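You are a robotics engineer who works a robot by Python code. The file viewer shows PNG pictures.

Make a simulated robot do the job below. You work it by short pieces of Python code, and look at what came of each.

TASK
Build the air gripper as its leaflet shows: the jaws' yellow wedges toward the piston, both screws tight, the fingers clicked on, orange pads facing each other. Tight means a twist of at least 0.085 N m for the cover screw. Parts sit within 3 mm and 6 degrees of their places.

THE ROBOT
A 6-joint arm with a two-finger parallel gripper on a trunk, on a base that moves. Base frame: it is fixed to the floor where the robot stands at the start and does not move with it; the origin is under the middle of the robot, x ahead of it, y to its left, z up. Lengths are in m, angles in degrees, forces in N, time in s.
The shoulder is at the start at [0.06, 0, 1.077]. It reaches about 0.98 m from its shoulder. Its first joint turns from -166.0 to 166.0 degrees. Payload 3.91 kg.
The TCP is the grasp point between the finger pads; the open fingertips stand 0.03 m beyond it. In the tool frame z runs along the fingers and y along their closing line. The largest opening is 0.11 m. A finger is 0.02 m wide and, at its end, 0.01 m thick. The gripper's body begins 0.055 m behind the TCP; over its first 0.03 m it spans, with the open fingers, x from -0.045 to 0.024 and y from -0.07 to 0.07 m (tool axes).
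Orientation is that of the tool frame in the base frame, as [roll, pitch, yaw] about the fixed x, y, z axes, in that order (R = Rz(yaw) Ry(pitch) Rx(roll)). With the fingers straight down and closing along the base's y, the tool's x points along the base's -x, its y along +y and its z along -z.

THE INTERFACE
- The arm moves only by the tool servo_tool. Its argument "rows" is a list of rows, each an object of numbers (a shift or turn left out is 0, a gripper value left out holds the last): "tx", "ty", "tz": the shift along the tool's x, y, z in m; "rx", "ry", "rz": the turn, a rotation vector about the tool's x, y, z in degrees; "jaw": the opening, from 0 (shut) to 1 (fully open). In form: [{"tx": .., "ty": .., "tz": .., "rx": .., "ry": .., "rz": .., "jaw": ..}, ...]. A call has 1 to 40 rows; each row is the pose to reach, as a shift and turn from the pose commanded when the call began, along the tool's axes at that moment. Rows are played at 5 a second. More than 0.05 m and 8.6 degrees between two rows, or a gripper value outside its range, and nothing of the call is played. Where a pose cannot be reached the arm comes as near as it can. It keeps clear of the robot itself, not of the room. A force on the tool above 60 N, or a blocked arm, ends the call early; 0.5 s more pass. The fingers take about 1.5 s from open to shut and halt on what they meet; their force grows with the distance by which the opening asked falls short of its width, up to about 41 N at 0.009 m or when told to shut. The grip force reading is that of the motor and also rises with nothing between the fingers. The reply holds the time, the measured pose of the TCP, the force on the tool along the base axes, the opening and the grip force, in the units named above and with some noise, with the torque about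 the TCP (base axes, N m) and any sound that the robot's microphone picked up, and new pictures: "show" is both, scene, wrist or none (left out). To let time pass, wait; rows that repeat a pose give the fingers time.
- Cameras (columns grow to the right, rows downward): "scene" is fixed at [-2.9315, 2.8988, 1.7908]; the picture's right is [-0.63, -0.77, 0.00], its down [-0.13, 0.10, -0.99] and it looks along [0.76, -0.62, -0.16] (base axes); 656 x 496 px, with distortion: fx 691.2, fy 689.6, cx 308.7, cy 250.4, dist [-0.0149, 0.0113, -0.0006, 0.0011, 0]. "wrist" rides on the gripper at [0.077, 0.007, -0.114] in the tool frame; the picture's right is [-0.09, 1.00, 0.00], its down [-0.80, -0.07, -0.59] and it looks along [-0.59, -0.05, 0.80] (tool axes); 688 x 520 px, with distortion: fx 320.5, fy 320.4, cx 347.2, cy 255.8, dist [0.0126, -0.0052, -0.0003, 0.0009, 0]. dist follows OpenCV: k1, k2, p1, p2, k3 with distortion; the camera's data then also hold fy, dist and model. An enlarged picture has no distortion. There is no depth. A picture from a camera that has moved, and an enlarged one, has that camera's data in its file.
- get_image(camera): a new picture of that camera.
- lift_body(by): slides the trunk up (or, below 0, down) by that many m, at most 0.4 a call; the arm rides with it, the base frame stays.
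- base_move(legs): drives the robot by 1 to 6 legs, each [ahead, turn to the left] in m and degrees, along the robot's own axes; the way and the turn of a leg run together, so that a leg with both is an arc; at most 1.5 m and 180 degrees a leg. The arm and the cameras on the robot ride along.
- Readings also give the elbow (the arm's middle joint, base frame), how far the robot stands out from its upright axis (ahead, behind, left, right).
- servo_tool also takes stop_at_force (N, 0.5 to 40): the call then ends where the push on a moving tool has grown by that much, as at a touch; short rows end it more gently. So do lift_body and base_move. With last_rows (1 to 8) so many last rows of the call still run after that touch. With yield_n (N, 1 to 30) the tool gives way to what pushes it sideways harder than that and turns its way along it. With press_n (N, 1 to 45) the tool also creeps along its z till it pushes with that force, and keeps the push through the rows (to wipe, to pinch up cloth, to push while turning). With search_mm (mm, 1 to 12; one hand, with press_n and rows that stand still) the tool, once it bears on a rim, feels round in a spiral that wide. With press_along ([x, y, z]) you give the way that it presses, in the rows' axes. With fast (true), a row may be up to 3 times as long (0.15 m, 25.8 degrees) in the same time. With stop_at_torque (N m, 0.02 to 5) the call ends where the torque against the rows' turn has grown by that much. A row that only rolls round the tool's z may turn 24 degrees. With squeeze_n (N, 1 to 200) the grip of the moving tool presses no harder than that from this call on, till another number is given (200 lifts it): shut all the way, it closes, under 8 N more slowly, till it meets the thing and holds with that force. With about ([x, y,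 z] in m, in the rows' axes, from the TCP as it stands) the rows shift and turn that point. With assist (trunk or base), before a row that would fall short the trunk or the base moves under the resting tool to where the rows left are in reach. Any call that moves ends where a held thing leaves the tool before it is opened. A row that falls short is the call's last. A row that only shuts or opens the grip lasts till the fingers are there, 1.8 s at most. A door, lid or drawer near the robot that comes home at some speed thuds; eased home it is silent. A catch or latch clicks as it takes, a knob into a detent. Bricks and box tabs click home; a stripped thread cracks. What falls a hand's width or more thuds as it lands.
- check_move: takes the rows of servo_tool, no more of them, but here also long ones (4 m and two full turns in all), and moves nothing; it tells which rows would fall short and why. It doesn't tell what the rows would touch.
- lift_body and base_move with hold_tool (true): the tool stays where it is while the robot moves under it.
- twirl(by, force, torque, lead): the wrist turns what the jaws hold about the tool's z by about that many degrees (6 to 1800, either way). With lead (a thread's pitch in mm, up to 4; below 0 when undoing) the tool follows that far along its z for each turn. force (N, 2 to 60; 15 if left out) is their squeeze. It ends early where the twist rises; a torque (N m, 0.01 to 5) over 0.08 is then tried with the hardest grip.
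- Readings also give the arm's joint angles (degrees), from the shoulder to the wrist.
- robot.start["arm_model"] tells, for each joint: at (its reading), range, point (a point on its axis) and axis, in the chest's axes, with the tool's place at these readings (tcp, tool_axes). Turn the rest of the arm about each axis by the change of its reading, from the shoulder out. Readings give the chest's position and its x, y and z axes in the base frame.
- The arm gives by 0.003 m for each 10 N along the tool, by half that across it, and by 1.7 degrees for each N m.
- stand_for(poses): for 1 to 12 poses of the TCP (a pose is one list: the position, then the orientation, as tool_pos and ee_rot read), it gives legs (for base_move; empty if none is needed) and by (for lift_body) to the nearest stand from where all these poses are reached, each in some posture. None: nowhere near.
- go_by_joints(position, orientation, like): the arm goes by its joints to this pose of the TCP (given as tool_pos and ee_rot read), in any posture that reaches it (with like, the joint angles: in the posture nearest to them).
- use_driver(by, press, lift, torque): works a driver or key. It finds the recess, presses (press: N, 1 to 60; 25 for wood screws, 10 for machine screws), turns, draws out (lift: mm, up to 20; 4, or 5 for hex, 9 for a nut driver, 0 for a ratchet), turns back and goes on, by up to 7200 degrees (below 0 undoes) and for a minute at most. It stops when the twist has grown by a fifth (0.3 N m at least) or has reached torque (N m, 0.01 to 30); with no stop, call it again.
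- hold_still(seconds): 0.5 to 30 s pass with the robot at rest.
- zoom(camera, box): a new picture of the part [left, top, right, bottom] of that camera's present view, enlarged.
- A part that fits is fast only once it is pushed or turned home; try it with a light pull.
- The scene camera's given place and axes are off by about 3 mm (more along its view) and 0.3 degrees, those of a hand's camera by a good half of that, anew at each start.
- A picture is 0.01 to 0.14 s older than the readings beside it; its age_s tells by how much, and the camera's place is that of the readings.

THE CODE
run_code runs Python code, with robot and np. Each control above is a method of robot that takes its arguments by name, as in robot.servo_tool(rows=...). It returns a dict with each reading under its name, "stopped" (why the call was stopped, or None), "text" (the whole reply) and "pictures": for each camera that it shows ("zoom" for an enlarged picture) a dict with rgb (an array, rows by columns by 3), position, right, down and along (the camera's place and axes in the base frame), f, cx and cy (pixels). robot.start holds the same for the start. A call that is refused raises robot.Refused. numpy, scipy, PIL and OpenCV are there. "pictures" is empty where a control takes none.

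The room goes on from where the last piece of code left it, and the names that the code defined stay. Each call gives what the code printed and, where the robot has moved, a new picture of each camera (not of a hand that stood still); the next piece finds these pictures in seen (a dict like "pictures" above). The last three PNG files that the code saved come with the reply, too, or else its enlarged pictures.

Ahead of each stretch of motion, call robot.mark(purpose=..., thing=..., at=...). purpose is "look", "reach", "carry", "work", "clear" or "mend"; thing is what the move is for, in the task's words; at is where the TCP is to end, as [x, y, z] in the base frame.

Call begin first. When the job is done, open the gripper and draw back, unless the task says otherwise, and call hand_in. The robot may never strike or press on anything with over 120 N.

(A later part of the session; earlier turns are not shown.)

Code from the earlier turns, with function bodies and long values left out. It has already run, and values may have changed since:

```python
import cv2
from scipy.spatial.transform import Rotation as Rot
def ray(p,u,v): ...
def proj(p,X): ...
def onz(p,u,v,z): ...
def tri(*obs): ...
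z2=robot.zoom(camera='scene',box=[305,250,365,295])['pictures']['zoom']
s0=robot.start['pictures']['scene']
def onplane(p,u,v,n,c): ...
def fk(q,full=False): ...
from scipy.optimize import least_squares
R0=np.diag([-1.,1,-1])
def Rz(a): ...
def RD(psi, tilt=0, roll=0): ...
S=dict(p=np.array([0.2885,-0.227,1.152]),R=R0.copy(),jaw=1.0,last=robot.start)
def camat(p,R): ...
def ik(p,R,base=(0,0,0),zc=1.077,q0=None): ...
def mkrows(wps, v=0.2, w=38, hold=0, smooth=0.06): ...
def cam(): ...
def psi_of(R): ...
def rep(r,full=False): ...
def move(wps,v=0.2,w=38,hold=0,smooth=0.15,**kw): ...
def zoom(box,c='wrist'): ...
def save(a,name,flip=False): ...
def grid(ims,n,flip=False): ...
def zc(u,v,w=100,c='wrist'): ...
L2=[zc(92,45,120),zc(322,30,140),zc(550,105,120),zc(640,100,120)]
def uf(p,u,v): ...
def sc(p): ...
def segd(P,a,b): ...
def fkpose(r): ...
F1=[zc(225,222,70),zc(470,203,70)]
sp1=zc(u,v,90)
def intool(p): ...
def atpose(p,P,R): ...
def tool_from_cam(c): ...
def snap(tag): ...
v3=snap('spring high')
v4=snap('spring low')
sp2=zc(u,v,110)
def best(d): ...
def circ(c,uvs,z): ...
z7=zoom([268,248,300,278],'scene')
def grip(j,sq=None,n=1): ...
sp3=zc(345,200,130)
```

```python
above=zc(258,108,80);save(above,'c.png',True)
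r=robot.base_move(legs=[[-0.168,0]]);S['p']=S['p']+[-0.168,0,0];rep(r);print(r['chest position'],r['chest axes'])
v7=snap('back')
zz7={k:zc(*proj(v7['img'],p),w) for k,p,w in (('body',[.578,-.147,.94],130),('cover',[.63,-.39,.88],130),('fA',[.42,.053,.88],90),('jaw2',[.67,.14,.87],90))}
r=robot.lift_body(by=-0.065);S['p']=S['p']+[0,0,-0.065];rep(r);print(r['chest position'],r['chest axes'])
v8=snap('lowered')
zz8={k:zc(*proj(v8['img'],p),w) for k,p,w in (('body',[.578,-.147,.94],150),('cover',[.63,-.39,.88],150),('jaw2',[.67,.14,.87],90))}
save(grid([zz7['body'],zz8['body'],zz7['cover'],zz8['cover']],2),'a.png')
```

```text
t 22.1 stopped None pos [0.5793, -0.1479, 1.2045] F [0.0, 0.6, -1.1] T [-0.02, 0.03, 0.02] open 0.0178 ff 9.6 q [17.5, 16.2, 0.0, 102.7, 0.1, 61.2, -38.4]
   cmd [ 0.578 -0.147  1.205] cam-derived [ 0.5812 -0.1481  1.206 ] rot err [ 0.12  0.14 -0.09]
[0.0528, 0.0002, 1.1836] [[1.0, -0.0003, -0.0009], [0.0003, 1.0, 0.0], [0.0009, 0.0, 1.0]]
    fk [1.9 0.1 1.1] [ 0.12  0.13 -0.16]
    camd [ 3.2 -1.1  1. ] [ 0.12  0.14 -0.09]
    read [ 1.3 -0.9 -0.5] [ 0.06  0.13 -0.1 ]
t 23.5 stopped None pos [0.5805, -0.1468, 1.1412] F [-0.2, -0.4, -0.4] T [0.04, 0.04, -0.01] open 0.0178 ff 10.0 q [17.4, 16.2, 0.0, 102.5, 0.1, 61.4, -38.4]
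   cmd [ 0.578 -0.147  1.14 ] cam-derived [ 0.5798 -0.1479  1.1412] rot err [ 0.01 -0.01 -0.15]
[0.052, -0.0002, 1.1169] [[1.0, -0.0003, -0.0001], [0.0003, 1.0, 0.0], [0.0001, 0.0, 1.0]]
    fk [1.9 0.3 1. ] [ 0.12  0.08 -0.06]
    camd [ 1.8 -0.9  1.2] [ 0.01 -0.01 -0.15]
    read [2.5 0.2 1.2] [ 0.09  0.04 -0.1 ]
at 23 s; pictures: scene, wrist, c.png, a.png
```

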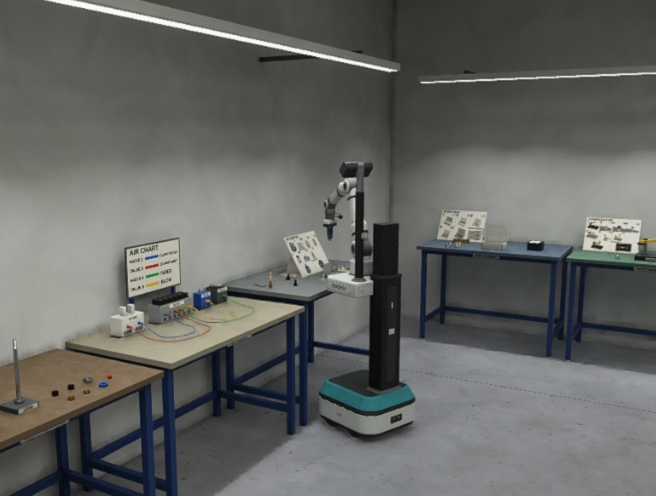

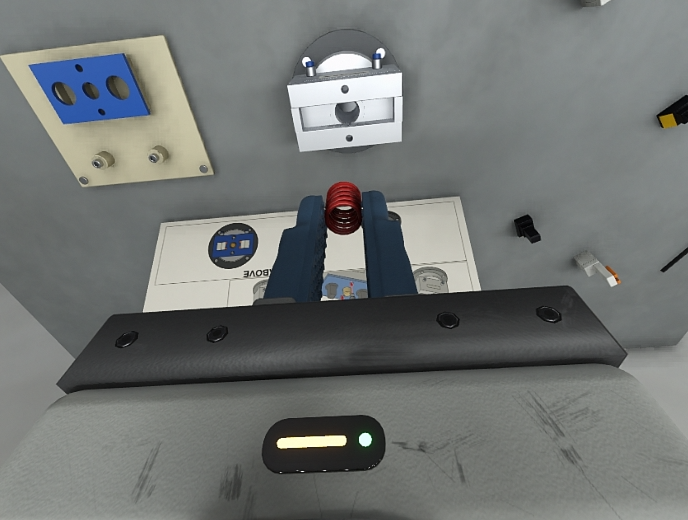

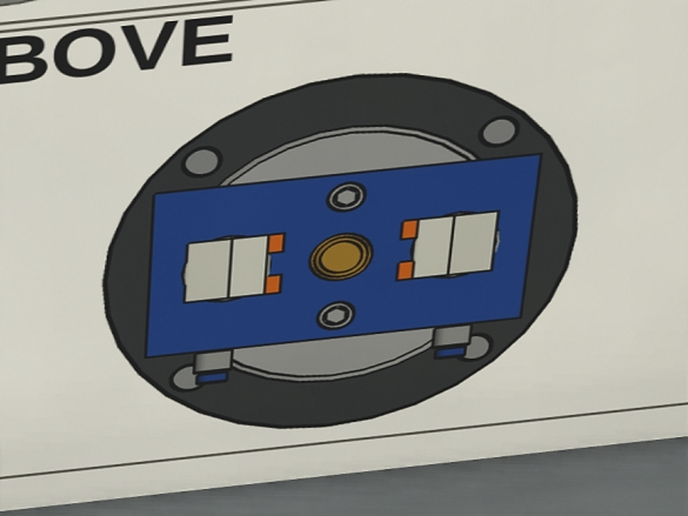

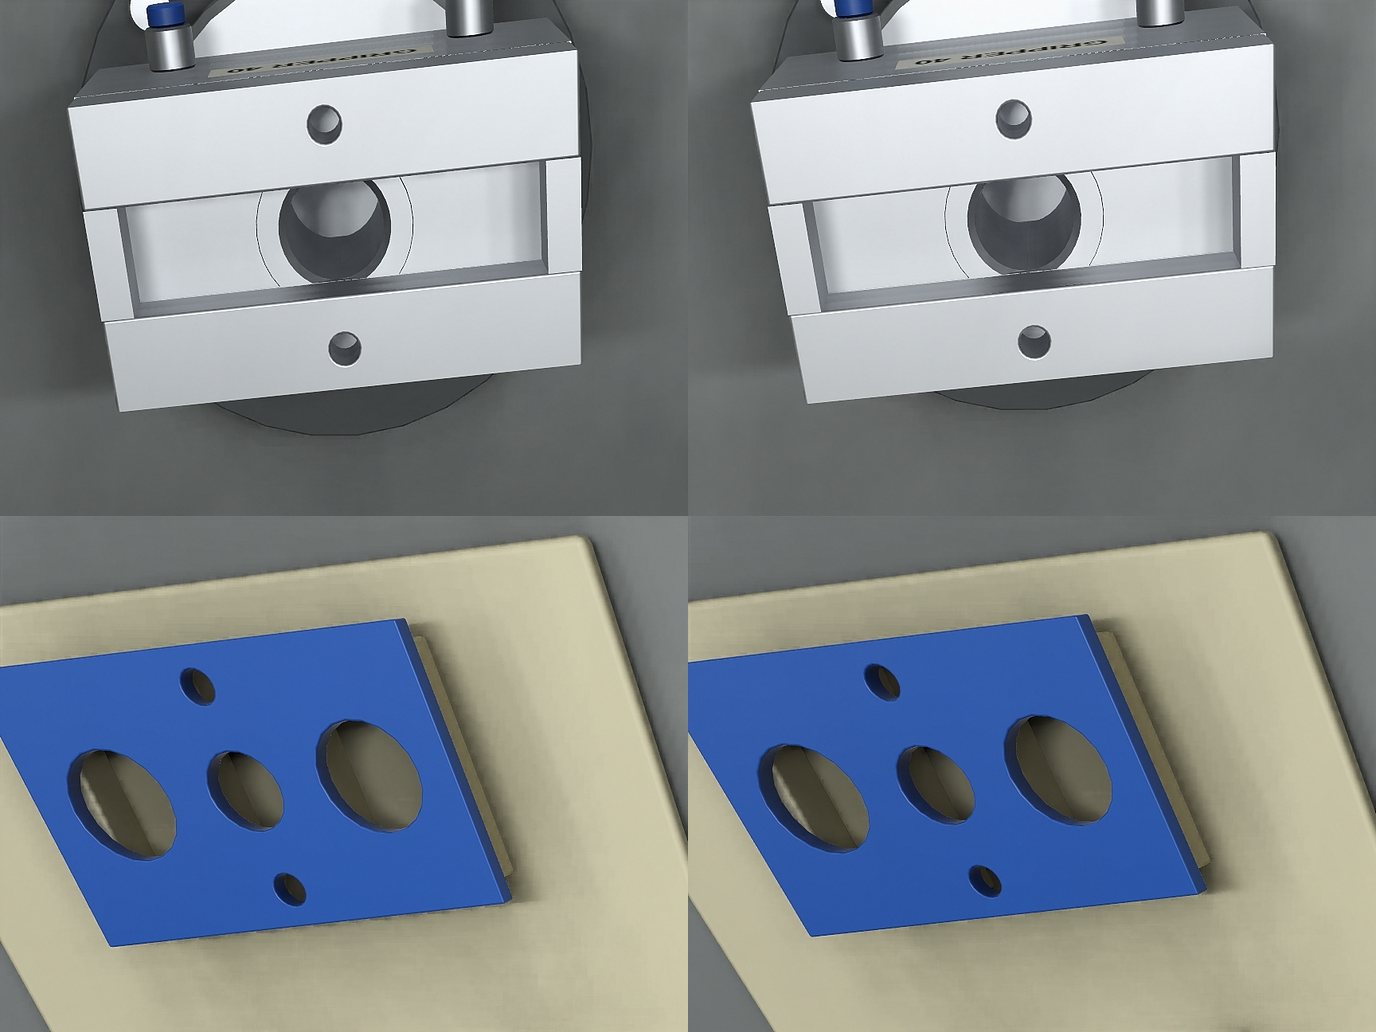

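```python
S['p']=S['p']+[0.0018,0,0.0005]
c8=atpose(zz8['body'],*best(v8));c7=atpose(zz7['body'],*best(v7))
B8=dict(FR=(751,102),FL=(1273,44),BL=(1273,357),BR=(807,404),hF=(1013.5,119),hB=(1034,342),sFR=(802,201),sFL=(1239,154),sBL=(1242,268),sBR=(822,312))
B8={k:(u-688,v) for k,(u,v) in B8.items()}
B7=dict(FR=(68,107),FL=(577,51),BL=(581,364),BR=(120,412),hF=(324,124),hB=(345,349),sFR=(118,207),sFL=(545,159),sBL=(549,274),sBR=(134,318))
cw1=L2[1]
print('hB',tri((c8,*B8['hB']),uf(cw1,1013,363)),'BL',tri((c8,*B8['BL']),uf(cw1,742,366)),'BR',tri((c8,*B8['BR']),uf(cw1,1259,279)))
for c,B in((c7,B7),(c8,B8)):
    X={k:onz(c,*uv,0.941) for k,uv in B.items()}
    ctr=(X['FR']+X['FL']+X['BL']+X['BR'])/4;a=X['FL']-X['FR']+X['BL']-X['BR'];ang=np.degrees(np.arctan2(-a[0],a[1]))
    print(ctr,ang);Bm=Rz(ang)
    print({k:tuple(((Bm.T@(x-ctr))[:2]*1000).round(1).tolist()) for k,x in X.items()})
for zf in(0.927,0.925):
  print(zf,[(Bm.T@(onz(c8,u-688,v,zf)-ctr))*1000 for u,v in[(830,297),(1233,256),(968,220),(1081,216)]])
for zf in(0.90,0.895,0.89):
  print(zf,[(Bm.T@(onz(c8,u-688,v,zf)-ctr))*1000 for u,v in[(1022,221)]])
C8=dict(FL=(1082,615),BL=(1200,894),BR=(812,936),hF=(881,681),hB=(985,881),hC=(935,785),hL=(1058,770),hR=(813,799))
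cc=atpose(zz8['cover'],*best(v8))
print('cover BL',tri((cc,1200-688,894-516),(sc(z2),441,203)),'FL',tri((cc,1082-688,615-516),(sc(z2),521,211)))
```

```text
hB (array([ 0.5909, -0.1407,  0.9469]), [0.0005, 0.0005]) BL (array([ 0.5805, -0.0926,  0.9467]), [0.0006, 0.0006]) BR (array([ 0.6165, -0.1832,  0.9459]), [0.0005, 0.0005])
[ 0.5731 -0.1478  0.941 ] 21.366749080531648
{'FR': (-29.1, -49.7), 'FL': (-28.9, 49.6), 'BL': (28.9, 49.7), 'BR': (29.1, -49.6), 'hF': (-21.3, -0.1), 'hB': (21.0, 0.0), 'sFR': (-10.6, -43.0), 'sFL': (-10.9, 43.0), 'sBL': (10.5, 43.3), 'sBR': (10.5, -43.4)}
[ 0.5731 -0.1473  0.941 ] 21.478352638583257
{'FR': (-29.0, -49.5), 'FL': (-28.9, 49.5), 'BL': (28.9, 49.6), 'BR': (29.0, -49.7), 'hF': (-21.2, 0.0), 'hB': (20.9, -0.1), 'sFR': (-10.8, -43.1), 'sFL': (-10.8, 43.0), 'sBL': (10.4, 43.3), 'sBR': (10.5, -43.0)}
0.927 [array([ 11.277 , -42.9943, -14.    ]), array([ 11.4649,  43.1083, -14.    ]), array([ -1.1006, -11.6824, -14.    ]), array([  0.4484,  11.7831, -14.    ])]
0.925 [array([ 11.7788, -43.2993, -16.    ]), array([ 11.9679,  43.3297, -16.    ]), array([ -0.6745, -11.7959, -16.    ]), array([  0.884 ,  11.8129, -16.    ])]
0.9 [array([  6.0632,  -1.1284, -41.    ])]
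0.895 [array([  7.1484,  -1.2417, -46.    ])]
0.89 [array([  8.2337,  -1.3549, -51.    ])]
cover BL (array([ 0.6487, -0.3543,  0.8733]), [0.0008, 0.0008]) FL (array([ 0.5942, -0.3745,  0.8737]), [0.0007, 0.0007])
at 23 s; pictures: none, as the robot has not moved
```

```python
r=move([([0.572,-0.1477,1.025],RD(21.45))],v=0.12)
v9=snap('above body')
b9=zc(*proj(v9['img'],[.572,-.1477,.943]),220)
s9=zoom([318,245,350,277],'scene')
save(b9,'a.png');save(s9,'b.png')
print(proj(sc(s9),best(v9)[0]-[0,0,.03]),[proj(sc(s9),[.572,-.1477,z]) for z in(.941,.946)])
```

```text
t 25.5 stopped None pos [0.5719, -0.1476, 1.0236] F [1.0, -0.3, -0.9] T [0.0, -0.03, 0.0] open 0.0178 ff 9.5 q [17.8, 24.1, 0.0, 111.4, 0.1, 44.7, -39.2]
   {"joints allow a turn about the tool's z of": [210.0, -130.0]}
   cmd [ 0.572  -0.1477  1.025 ] cam-derived [ 0.5725 -0.1492  1.0239] rot err [ 0.14  0.33 -0.21]
    fk [ 0.3 -0.2 -0.7] [ 0.14  0.18 -0.13]
    camd [ 0.5 -1.5 -1.1] [ 0.14  0.33 -0.21]
    read [-0.1  0.1 -1.4] [ 0.08  0.35 -0.05]
[278.4572 173.6678] [array([277.3377, 288.936 ]), array([277.3922, 278.0878])]
at 26 s; pictures: scene, wrist, a.png, b.png
```

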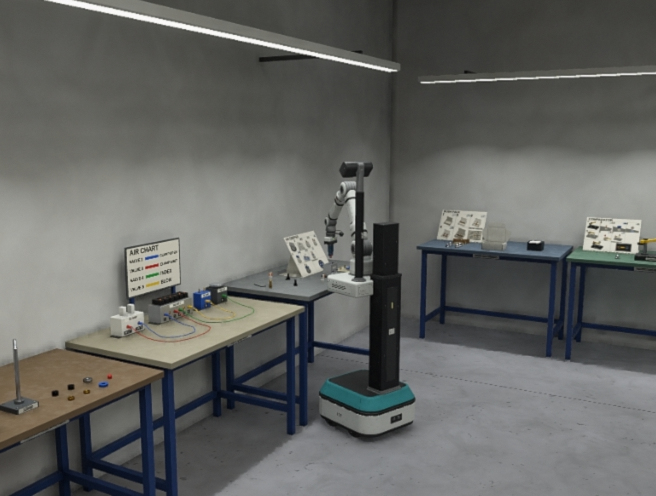

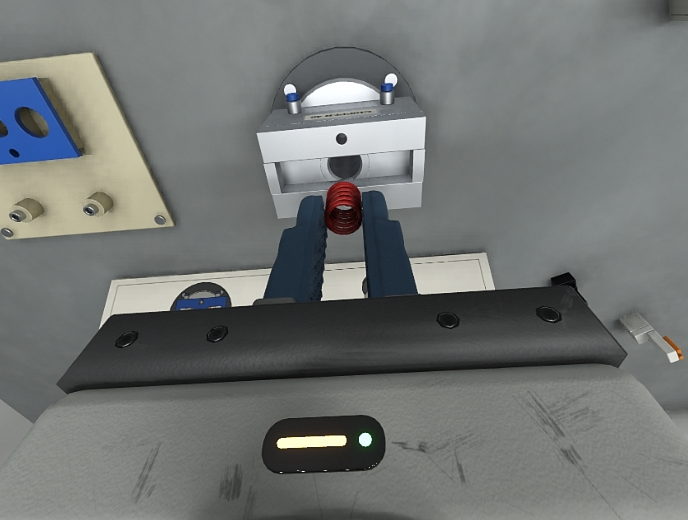

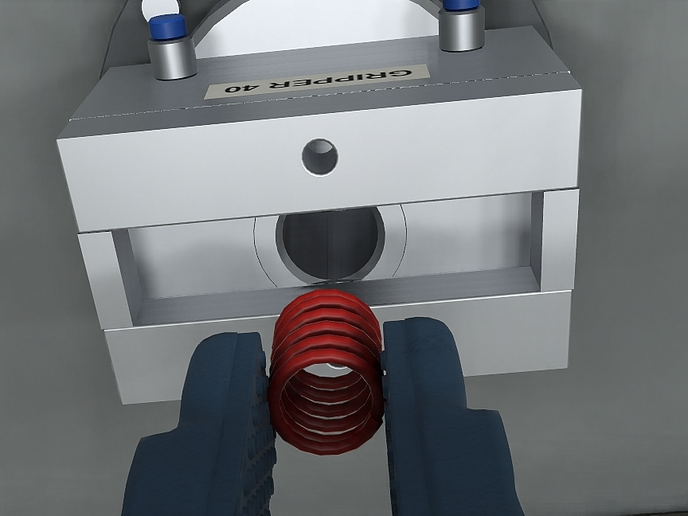

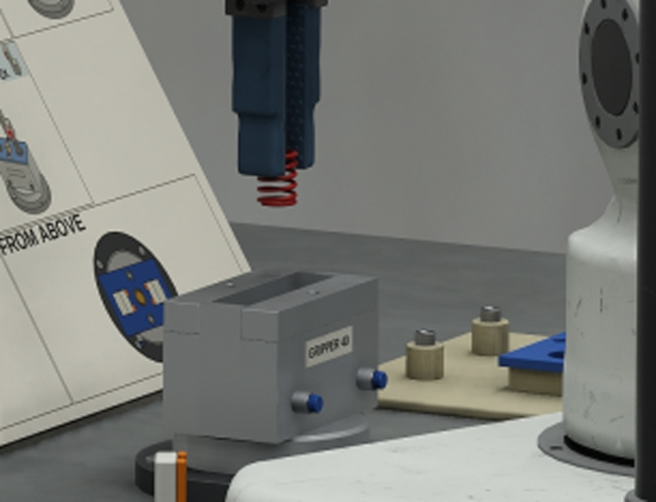

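```python
B9=dict(FR=(56.5,139),FL=(582,89.5),BL=(567.5,367),BR=(122.5,404),hF=(320,157),sFR=(111,229.5),sFL=(544,191),sBL=(541,292),sBR=(133,327))
def bodyfit(c,B,z):
    X={k:onz(c,*uv,z) for k,uv in B.items()}
    ctr=(X['FR']+X['FL']+X['BL']+X['BR'])/4;a=X['FL']-X['FR']+X['BL']-X['BR'];ang=np.degrees(np.arctan2(-a[0],a[1]));Bm=Rz(ang)
    print(z,ctr,round(ang,2),{k:tuple(((Bm.T@(x-ctr))[:2]*1000).round(1).tolist()) for k,x in X.items()});return ctr,Bm
for z in(.938,.9405,.943):
    bodyfit(c8,B8,z);ctr,Bm=bodyfit(atpose(b9,*best(v9)),B9,z)
c9=atpose(b9,*best(v9));ctr,Bm=bodyfit(c9,B9,.9405)
for zf in(0.9285,0.927):
  print(zf,[(Bm.T@(onz(c9,u,v,zf)-ctr))*1000 for u,v in[(144,299),(531,265),(275,236),(385,232)]])
print([(Bm.T@(onz(c9,u,v,.9265)-ctr))*1000 for u,v in[(283,235),(377,230)]],best(v9)[0])
```

```text
0.938 [ 0.5737 -0.1471  0.938 ] 21.48 {'FR': (-29.3, -50.0), 'FL': (-29.2, 50.0), 'BL': (29.2, 50.1), 'BR': (29.3, -50.1), 'hF': (-21.4, 0.0), 'hB': (21.1, -0.1), 'sFR': (-10.9, -43.5), 'sFL': (-10.9, 43.4), 'sBL': (10.5, 43.8), 'sBR': (10.6, -43.4)}
0.938 [ 0.5739 -0.1474  0.938 ] 21.43 {'FR': (-29.4, -50.3), 'FL': (-29.2, 50.4), 'BL': (29.2, 50.3), 'BR': (29.4, -50.4), 'hF': (-21.4, 0.0), 'sFR': (-10.8, -43.9), 'sFL': (-10.7, 43.9), 'sBL': (10.8, 43.9), 'sBR': (10.8, -44.0)}
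0.9405 [ 0.5732 -0.1473  0.9405] 21.48 {'FR': (-29.1, -49.6), 'FL': (-29.0, 49.6), 'BL': (29.0, 49.7), 'BR': (29.1, -49.7), 'hF': (-21.2, 0.0), 'hB': (20.9, -0.1), 'sFR': (-10.8, -43.2), 'sFL': (-10.8, 43.1), 'sBL': (10.5, 43.4), 'sBR': (10.6, -43.1)}
0.9405 [ 0.573  -0.1477  0.9405] 21.43 {'FR': (-29.0, -49.7), 'FL': (-28.9, 49.8), 'BL': (28.9, 49.7), 'BR': (29.0, -49.8), 'hF': (-21.1, 0.0), 'sFR': (-10.7, -43.3), 'sFL': (-10.5, 43.3), 'sBL': (10.7, 43.4), 'sBR': (10.7, -43.4)}
0.943 [ 0.5726 -0.1474  0.943 ] 21.48 {'FR': (-28.8, -49.2), 'FL': (-28.7, 49.2), 'BL': (28.7, 49.3), 'BR': (28.8, -49.3), 'hF': (-21.1, 0.0), 'hB': (20.8, -0.1), 'sFR': (-10.7, -42.9), 'sFL': (-10.7, 42.7), 'sBL': (10.4, 43.1), 'sBR': (10.5, -42.8)}
0.943 [ 0.572 -0.148  0.943] 21.43 {'FR': (-28.7, -49.1), 'FL': (-28.5, 49.1), 'BL': (28.5, 49.1), 'BR': (28.7, -49.1), 'hF': (-20.8, 0.0), 'sFR': (-10.6, -42.8), 'sFL': (-10.4, 42.8), 'sBL': (10.6, 42.8), 'sBR': (10.6, -42.9)}
0.9405 [ 0.573  -0.1477  0.9405] 21.43 {'FR': (-29.0, -49.7), 'FL': (-28.9, 49.8), 'BL': (28.9, 49.7), 'BR': (29.0, -49.8), 'hF': (-21.1, 0.0), 'sFR': (-10.7, -43.3), 'sFL': (-10.5, 43.3), 'sBL': (10.7, 43.4), 'sBR': (10.7, -43.4)}
0.9285 [array([  9.65  , -42.6934, -12.    ]), array([  9.5826,  43.1453, -12.    ]), array([ -1.9892, -11.7506, -12.    ]), array([ -0.7077,  11.8184, -12.    ])]
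0.927 [array([ 10.2797, -43.0592, -13.5   ]), array([ 10.2119,  43.3962, -13.5   ]), array([ -1.4431, -11.8941, -13.5   ]), array([ -0.1525,  11.8442, -13.5   ])]
[array([ -1.3232, -10.1886, -14.    ]), array([ -0.5667,  10.1599, -14.    ])] [ 0.5722 -0.1482  1.024 ]
at 26 s; pictures: none, as the robot has not moved
```

```python
ZB=0.941;PSI=21.45;Bm=Rz(PSI);Bn,Bt=Bm[:,0],Bm[:,1]
r=move([([0.5730,-0.1470,0.990],RD(PSI+.1))],v=0.06)
v10=snap('slot mouth')
b10=zc(*proj(v10['img'],[.573,-.1477,.941]),250)
s10=zoom([323,252,341,272],'scene')
save(b10,'a.png');save(cv2.resize(s10['rgb'][100:400,150:500],None,fx=3,fy=3,interpolation=cv2.INTER_CUBIC),'b.png');print(s10['f'])
```

```text
t 26.9 stopped None pos [0.5729, -0.1463, 0.9897] F [-0.8, -0.4, -0.1] T [0.02, 0.03, 0.01] open 0.0178 ff 9.7 q [17.6, 27.5, 0.0, 112.7, 0.1, 40.2, -39.1]
   {"joints allow a turn about the tool's z of": [210.0, -130.0]}
   cmd [ 0.573 -0.147  0.99 ] cam-derived [ 0.5729 -0.1467  0.99  ] rot err [ 0.05  0.31 -0.14]
    fk [-0.8  1.  -0.6] [ 0.19  0.38 -0.14]
    camd [-0.1  0.3  0. ] [ 0.05  0.31 -0.14]
    read [-0.1  0.7 -0.3] [ 0.08  0.35 -0.15]
10402.0
at 27 s; pictures: scene, wrist, a.png, b.png
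```

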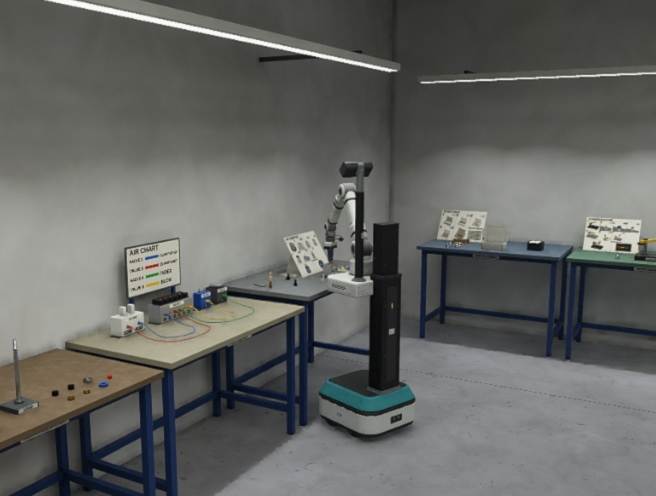

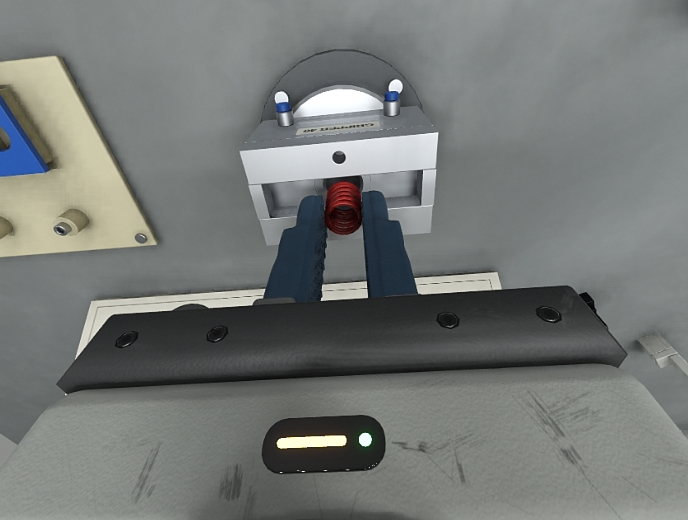

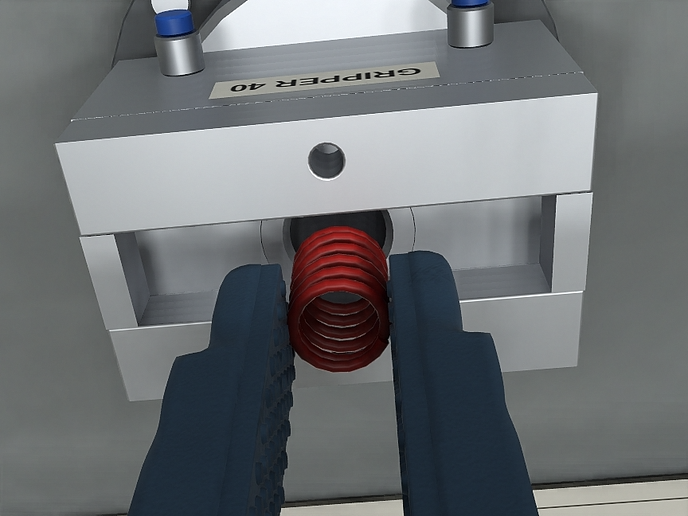

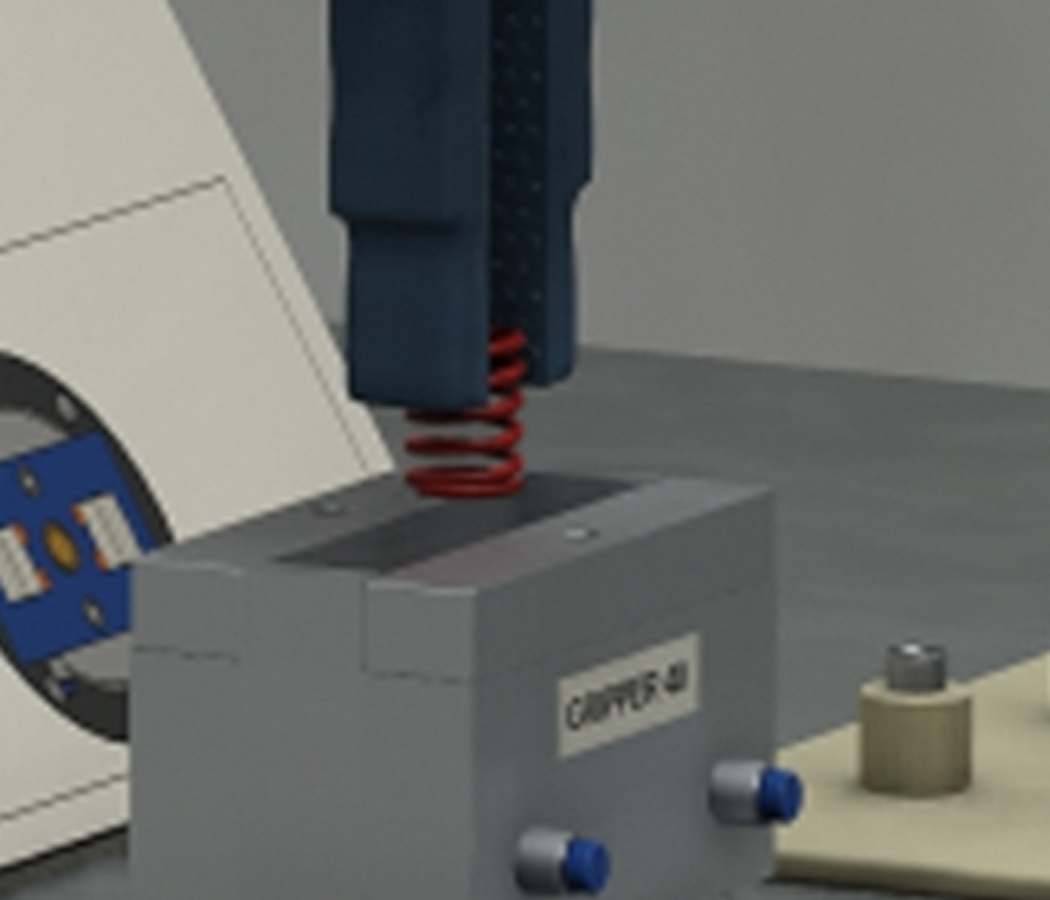

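```python
BMOD=dict(FR=(-29,-49.6,0),FL=(-29,49.6,0),BL=(29,49.6,0),BR=(29,-49.6,0),hF=(-21,0,0),hB=(21,0,0),sFR=(-10.65,-43.2,0),sFL=(-10.65,43.2,0),sBL=(10.65,43.2,0),sBR=(10.65,-43.2,0))
def pnp(p,B,mod=BMOD,yaw0=0):
    c=intool(p);ks=list(B);M=np.array([mod[k] for k in ks])/1000;uv=np.array([B[k] for k in ks],float)
    def f(x):
        R=Rot.from_rotvec(x[3:]).as_matrix()@R0@Rz(yaw0)
        return (np.array([proj(c,x[:3]+R@m) for m in M])-uv).ravel()
    s=least_squares(f,[0,0,.08,0,0,0])
    print('in tool mm',(s.x[:3]*1000).round(2),'rot',np.degrees(s.x[3:]).round(2),'rms',np.sqrt((s.fun**2).mean()).round(2));return s.x
B10=dict(FR=(55,144),FL=(597.5,93),BL=(577.5,365.5),BR=(129.5,401.5),hF=(327,161),sFR=(114,233.5),sFL=(556,195),sBL=(551.5,293),sBR=(138,327))
for p,B,v in((zz7['body'],B7,v7),(zz8['body'],B8,v8),(b9,B9,v9),(b10,B10,v10)):
    x=pnp(p,B);P,R=best(v);print(P+R@x[:3],P)
for p,uvs in ((F1[0],[(372,70),(481,397)]),(F1[1],[(937-688,72),(892-688,420)]),(sp2,[(80,424),(606,380)]),(sp3,[(223,233),(431,215)])):
    print([onplane(intool(p),*uv,[0,0,1],.03)*1000 for uv in uvs])
```

```text
in tool mm [  6.32   1.7  264.52] rot [ 0.24 -0.36 -0.53] rms 0.61
[ 0.573  -0.1478  0.941 ] [ 0.5801 -0.1476  1.2055]
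in tool mm [  6.55   1.99 200.57] rot [ 0.19 -0.49 -0.57] rms 0.46
[ 0.573  -0.1473  0.9406] [ 0.58   -0.1471  1.1411]
in tool mm [-1.01 -0.04 82.95] rot [0.44 0.18 0.01] rms 0.3
[ 0.5728 -0.1477  0.941 ] [ 0.5722 -0.1482  1.024 ]
in tool mm [-0.28 -0.72 48.82] rot [ 0.49  0.02 -0.04] rms 0.44
[ 0.5729 -0.1468  0.9409] [ 0.5727 -0.1463  0.9897]
[array([  9.8235, -56.6439,  30.    ]), array([-10.0115, -56.8284,  30.    ])]
[array([ 9.722 , 56.3689, 30.    ]), array([-9.8563, 56.346 , 30.    ])]
[array([  9.6941, -20.7721,  30.    ]), array([ 9.7898, 20.4511, 30.    ])]
[array([ 9.6925, -9.7898, 30.    ]), array([ 9.7973,  9.5061, 30.    ])]
at 27 s; pictures: none, as the robot has not moved
```

```python
CAMP=np.array([0.0768,0.0088,-0.1118])
p=S['p']+Bn*0.0013-Bt*0.0006
r=move([(p-[0,0,.003],S['R']),(p-[0,0,.025],S['R'])],v=0.015,stop_at_force=3)
v11=snap('spring in')
b11=zc(*proj(v11['img'],[.573,-.1477,.941]),280)
def scz(X,half=150,k=3):
    u,v=proj(sc(s0),X);s=zoom([u-16,v-16,u+16,v+16],'scene');u,v=proj(sc(s),X).astype(int)
    return cv2.resize(s['rgb'][v-half:v+half,u-half-25:u+half+25],None,fx=k,fy=k,interpolation=cv2.INTER_CUBIC)
save(b11,'a.png');save(scz([.573,-.1475,.95]),'b.png')
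```

```text
t 29.5 stopped stopped in row 10: the force on the tool changed by as much as was asked; the commanded pose now lies on the row's line, as far along as the tool got pos [0.5741, -0.1465, 0.9699] F [-0.5, -0.1, 1.0] T [0.02, 0.03, 0.01] open 0.0178 ff 10.2 q [17.6, 29.7, 0.0, 112.9, 0.1, 37.7, -39.1]
   {"joints allow a turn about the tool's z of": [210.0, -130.0], 'stopped in row 10': "the force on the tool changed by as much as was asked; the commanded pose now lies on the row's line, as far along as the tool got"}
   cmd [ 0.5744 -0.1471  0.965 ] cam-derived [ 0.5743 -0.1472  0.9721] rot err [ 0.11  0.29 -0.19]
    fk [-0.3  0.7 -2.3] [ 0.15  0.28 -0.14]
    camd [0. 0. 0.] [ 0.11  0.29 -0.19]
    read [-0.2  0.7 -2.2] [ 0.08  0.35 -0.25]
at 29 s; pictures: scene, wrist, a.png, b.png
```

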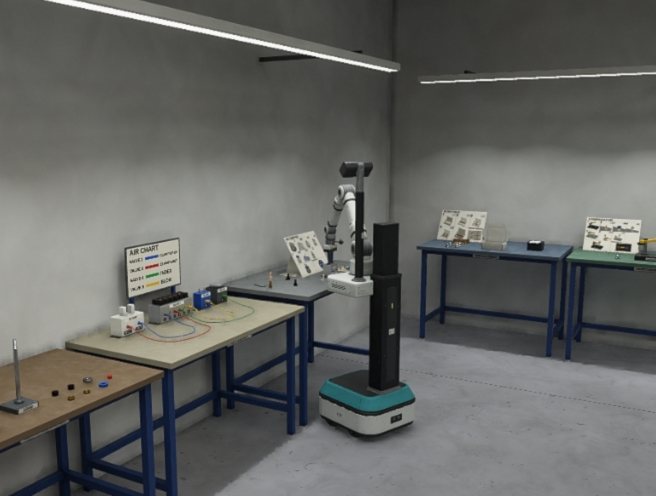

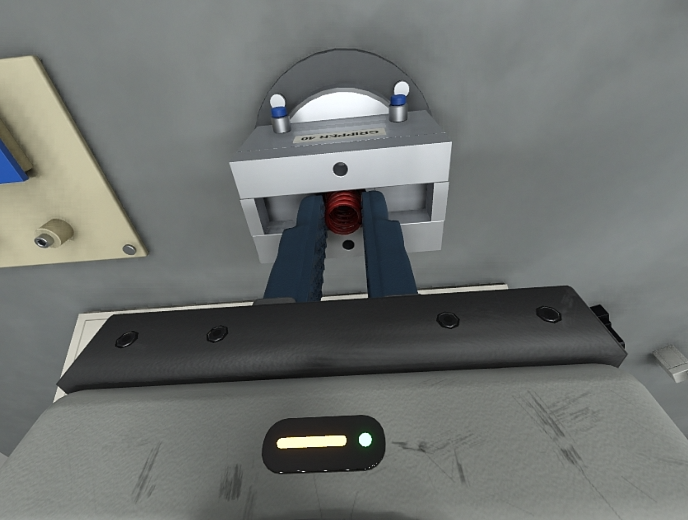

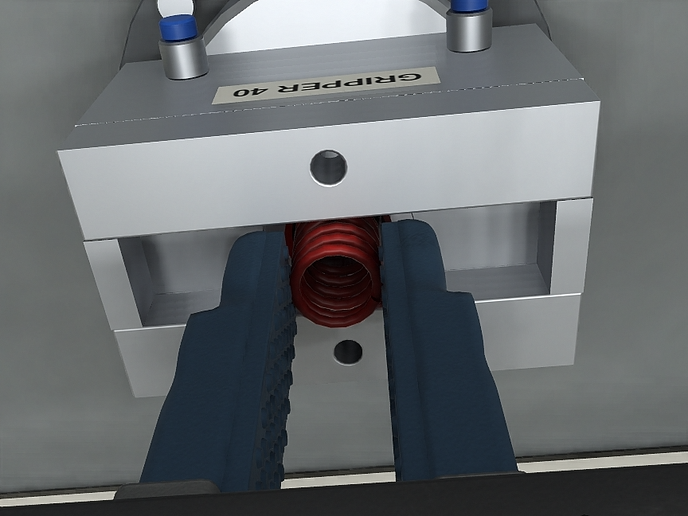

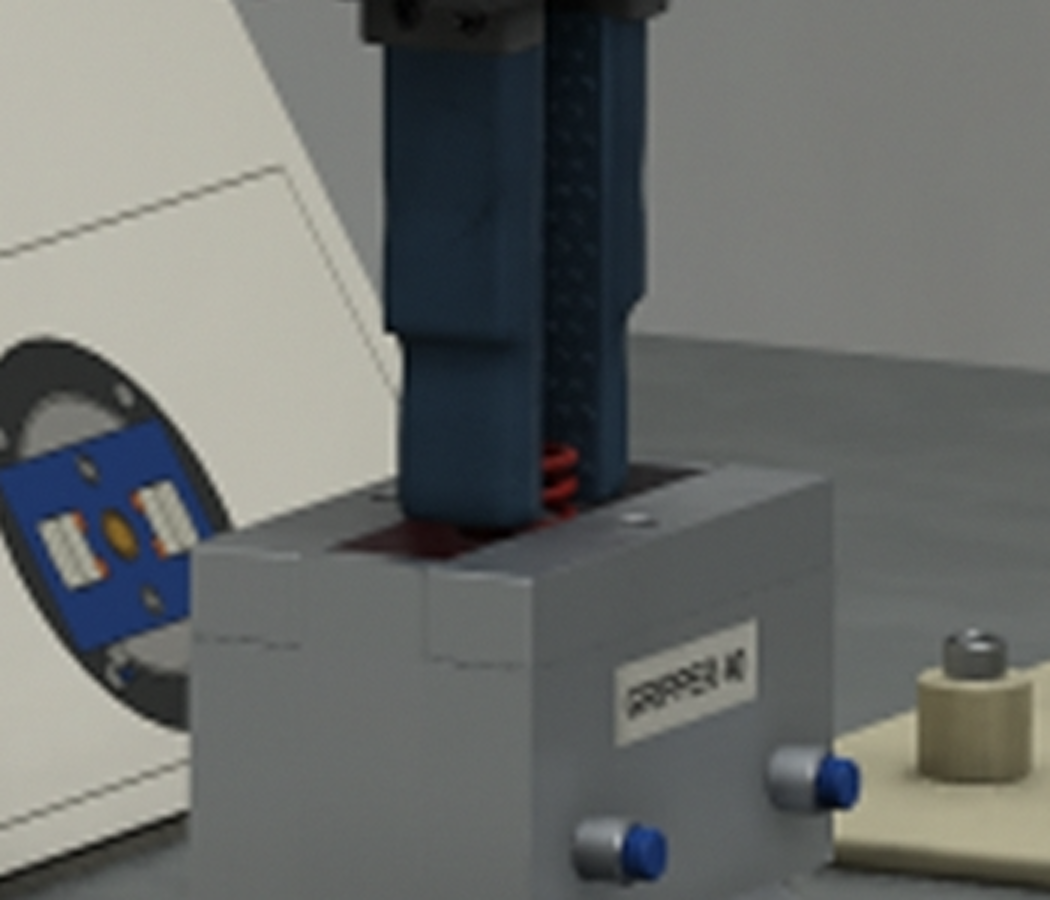

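```python
B11=dict(FR=(57.5,151),FL=(600.5,101),BL=(574.5,364),BR=(134.5,398),hF=(328.5,168),hB=(348,352.5),sFR=(117,237.5),sFL=(557,200),sBL=(550,295),sBR=(143,327))
x=pnp(b11,B11);x=pnp(b10,B10)
print(circ(intool(b11),[(291,286),(381,284),(336,327)],0.0235))
print(best(v11))
```

```text
in tool mm [ 0.66  0.65 29.84] rot [ 0.36 -0.07 -0.07] rms 0.43
in tool mm [-0.98 -0.62 50.02] rot [ 0.49  0.02 -0.04] rms 0.44
(array([-0.0007, -0.    ,  0.0235]), np.float64(0.0179))
(array([ 0.5741, -0.1468,  0.9706]), array([[-0.9312, -0.3644, -0.0052],
       [-0.3644,  0.9312,  0.0022],
       [ 0.0041,  0.0039, -1.    ]]))
at 29 s; pictures: none, as the robot has not moved
```

```python
def move(wps,v=0.2,w=38,hold=0,smooth=0.15,**kw):
    rows,p,R,j=mkrows(wps,v,w,hold,smooth)
    assert len(rows)<=40,len(rows)
    c=robot.check_move(rows=rows)['text']
    if 'every row is in reach' not in c: raise RuntimeError(c)
    p0,Rs=S['p'].copy(),S['R'].copy()
    r=robot.servo_tool(rows=rows,**kw)
    S.update(p=p,R=R,jaw=j)
    if r['stopped'] or 'press_n' in kw or 'yield_n' in kw:
        m=(np.array(r['tool_pos'])+fkpose(r)[0]+tool_from_cam(cam())[0])/3
        if 'search_mm' in kw or 'yield_n' in kw: S['p']=m
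        elif 'press_n' in kw: S['p']=p+R[:,2]*((m-p)@R[:,2])
        else:
            Q=np.array([p0]+[p0+Rs@[x['tx'],x['ty'],x['tz']] for x in rows]);Q=np.concatenate([np.linspace(a,b,200) for a,b in zip(Q[:-1],Q[1:])])
            S['p']=Q[np.argmin(np.linalg.norm(Q-m,axis=1))]
    rep(r);return r
def rep(r,full=False):
    S['last']=r
    if full: print(r['text'])
    else:
        print('t',r['time_s'],'stopped',r['stopped'],'| pos',r['tool_pos'],'F',r['wrist_force'],'T',r['wrist_torque'],'open',r['opening'],'ff',r['finger_force'],'q',r['joint angles'],'cmd',S['p'])
        ex={k:v for k,v in r.items() if k not in robot.start and not k.startswith('stopped') and not k.startswith('joints allow')}
        if ex: print('  ',ex)
S['p']=np.array([0.5744,-0.1471,0.9704])
p=S['p']-Bn*0.0006+Bt*0.0004
r=move([(p+[0,0,.0008],S['R'],None,.004),(p-[0,0,.006],S['R'])],v=0.01,stop_at_force=3)
v12=snap('spring in 2')
b12=zc(*proj(v12['img'],[.573,-.1477,.941]),280)
save(b12,'a.png');save(scz([.573,-.1475,.95]),'b.png')
```

```text
t 31.3 stopped stopped in row 7: the force on the tool changed by as much as was asked; the commanded pose now lies on the row's line, as far along as the tool got | pos [0.5739, -0.1451, 0.9661] F [-0.4, 0.1, 0.0] T [0.0, 0.04, -0.02] open 0.0178 ff 10.0 q [17.6, 29.9, 0.0, 113.2, 0.1, 37.2, -39.0] cmd [ 0.5737 -0.1469  0.9671]
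    fk [-0.8  0.6 -0.4] [ 0.15  0.29 -0.24]
    camd [0.7 0.6 1.4] [ 0.2   0.24 -0.16]
    read [ 0.2  1.8 -1. ] [ 0.08  0.35 -0.15]
at 31 s; pictures: scene, wrist, a.png, b.png
```

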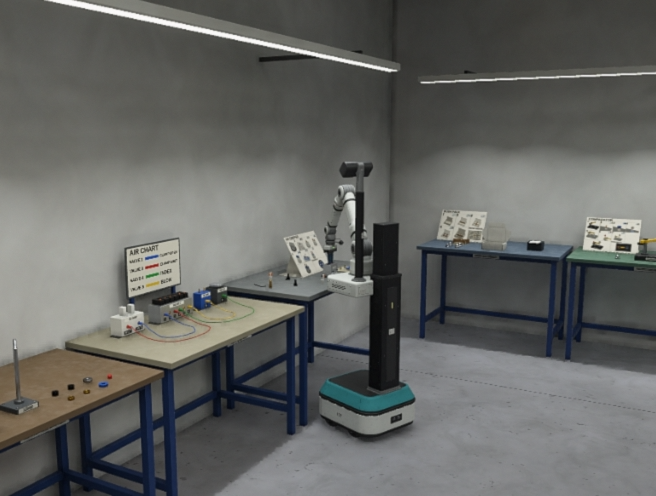

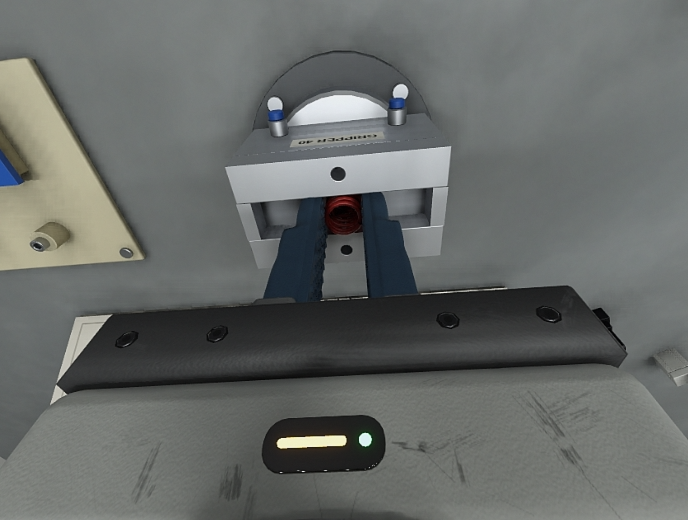

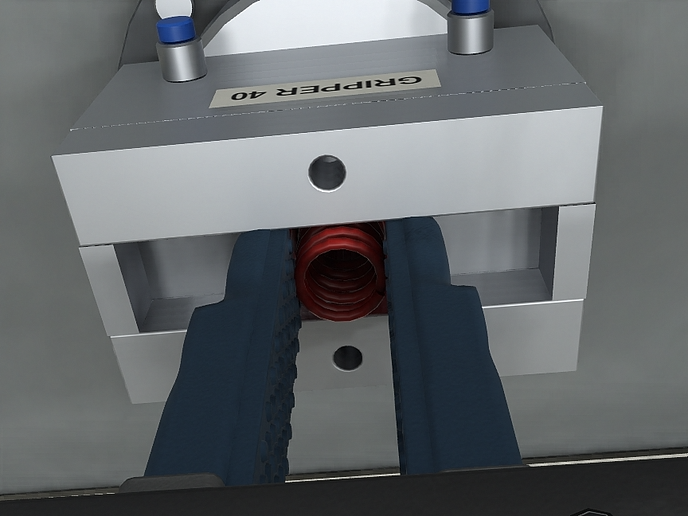

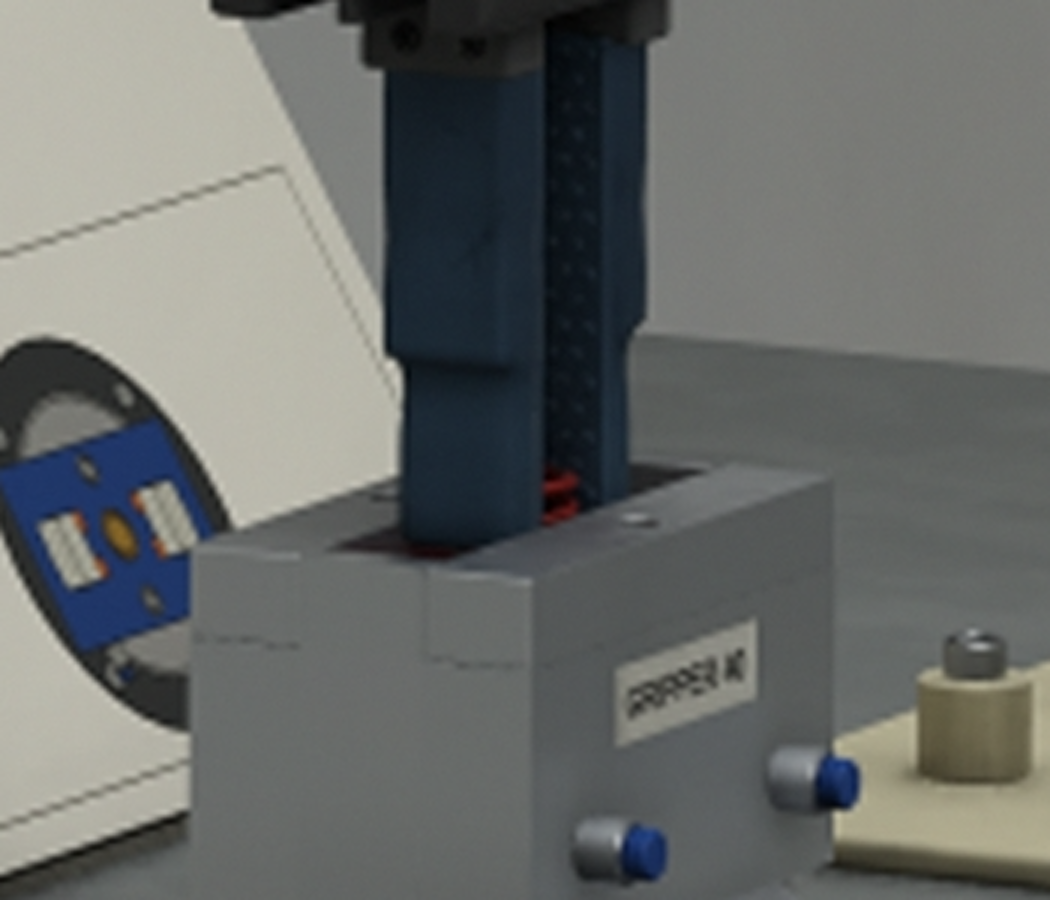

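```python
B12=dict(FR=(51.5,156),FL=(603,105.5),BL=(577,370.5),BR=(131.5,404.5),hF=(327.5,173.5),hB=(347.5,358),sFR=(113,243),sFL=(559,206),sBL=(552,301),sBR=(139,333))
x=pnp(b12,B12)
robot.mark(purpose='clear',thing='spring',at=[0.5737,-0.1469,1.025])
r=grip(0.23)
r=move([(S['p']+[0,0,.012],S['R'],None,0.04),([0.5737,-0.1469,1.025],S['R'],0.33)],v=0.12)
v13=snap('after spring')
b13=zc(*proj(v13['img'],[.573,-.1477,.941]),220)
save(grid([b13,zc(*proj(v13['img'],[.573,-.1477,.925]),80)],2),'a.png')
```

```text
in tool mm [-0.1  -0.46 26.34] rot [ 0.46 -0.18  0.  ] rms 0.46
t 31.9 stopped None | pos [0.5744, -0.1465, 0.9674] F [1.1, 2.0, -0.8] T [0.1, -0.03, 0.04] open 0.0257 ff 0.0 q [17.7, 29.8, 0.0, 113.2, 0.3, 37.2, -39.3] cmd [ 0.5737 -0.1469  0.9671]
   {'mean force': [1.12, 1.36, -0.34]}
t 33.3 stopped None | pos [0.5724, -0.1472, 1.0249] F [-1.2, 0.5, -0.6] T [0.0, -0.02, 0.0] open 0.0356 ff 0.2 q [17.7, 24.0, 0.0, 111.4, 0.3, 44.7, -39.3] cmd [ 0.5737 -0.1469  1.025 ]
    fk [-0.8  0.4  0.2] [ 0.23  0.05 -0.18]
    camd [-0.3  0.4  1. ] [ 0.28  0.11 -0.09]
    read [-1.3 -0.3 -0.1] [ 0.19  0.07 -0.15]
at 33 s; pictures: scene, wrist, a.png
```

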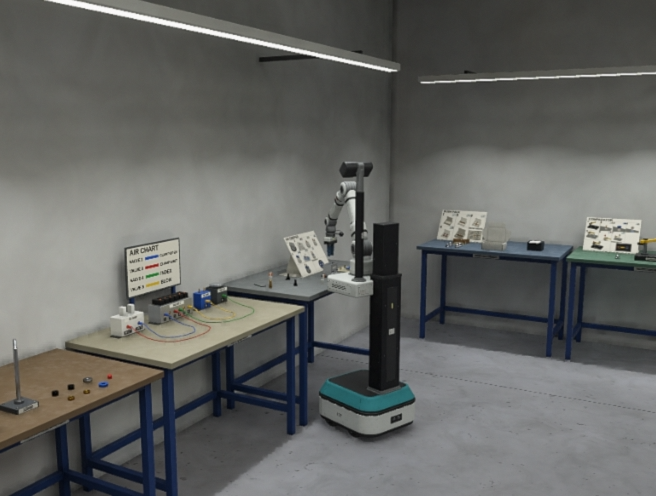

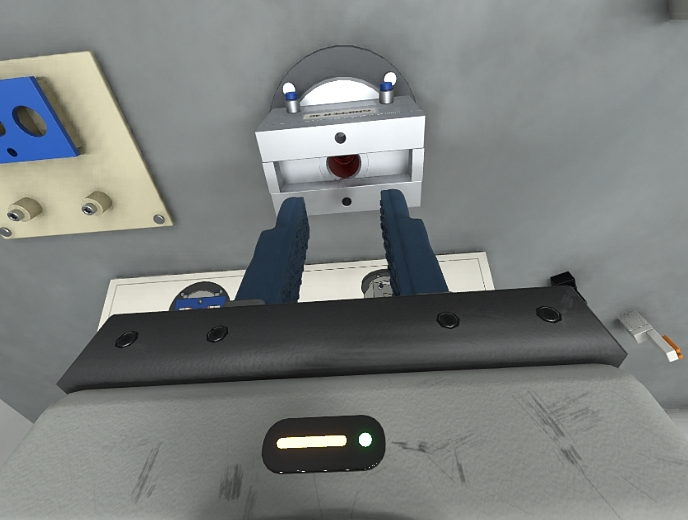

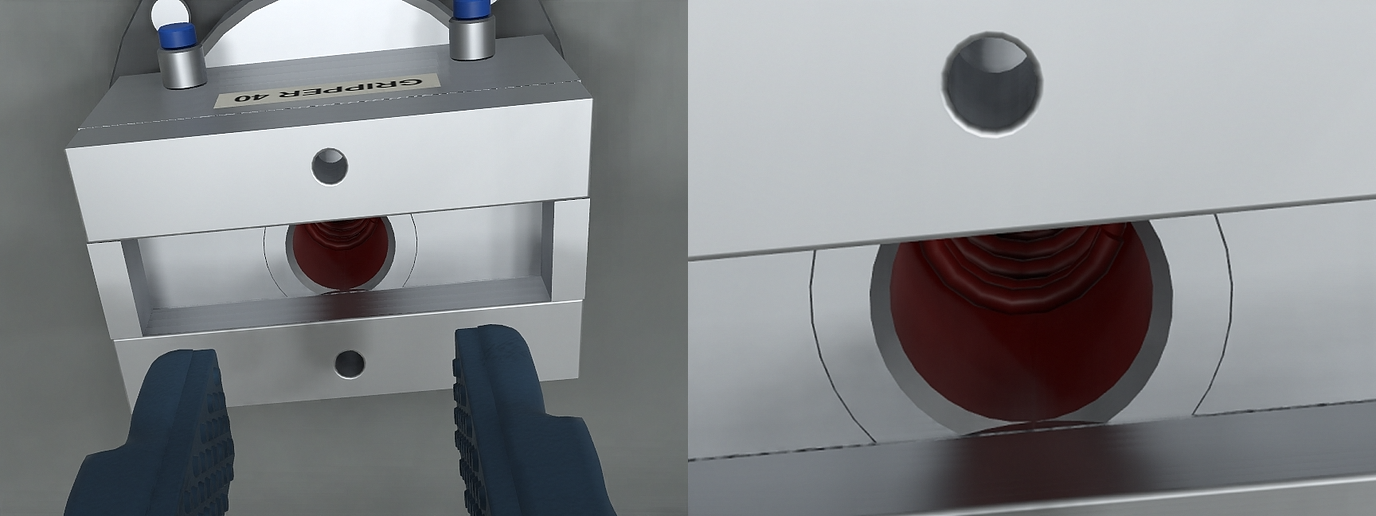

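```python
robot.mark(purpose='reach',thing='piston',at=[0.538,0.385,0.919])
r=move([([0.555,0.05,1.025],RD(PSI)),([0.538,0.385,0.985],RD(PSI))],v=0.22)
v14=snap('above piston')
def zat(v,X,w): return atpose(zc(*proj(atpose(v['img'],*best(v)),X),w),*best(v))
zz14={k:zat(v14,p,w) for k,p,w in (('piston',[.538,.385,.88],110),('jaw1',[.488,.224,.87],130),('jaw2',[.667,.144,.87],90),('fB',[.69,.27,.88],100))}
save(grid(list(zz14.values()),2),'a.png');save(scz([.538,.385,.91]),'b.png')
```

```text
t 36.8 stopped None | pos [0.5387, 0.3841, 0.9866] F [-0.6, 0.3, 0.0] T [-0.01, 0.0, -0.02] open 0.0356 ff 0.0 q [-42.0, 37.6, 0.0, 94.4, 0.4, 48.0, 20.4] cmd [0.538 0.385 0.985]
    fk [ 0.2 -0.2  1.4] [ 0.21  0.22 -0.13]
    camd [1.5 0.3 2.3] [0.22 0.22 0.04]
    read [ 0.7 -0.9  1.6] [ 0.15  0.17 -0.05]
at 37 s; pictures: scene, wrist, a.png, b.png
```

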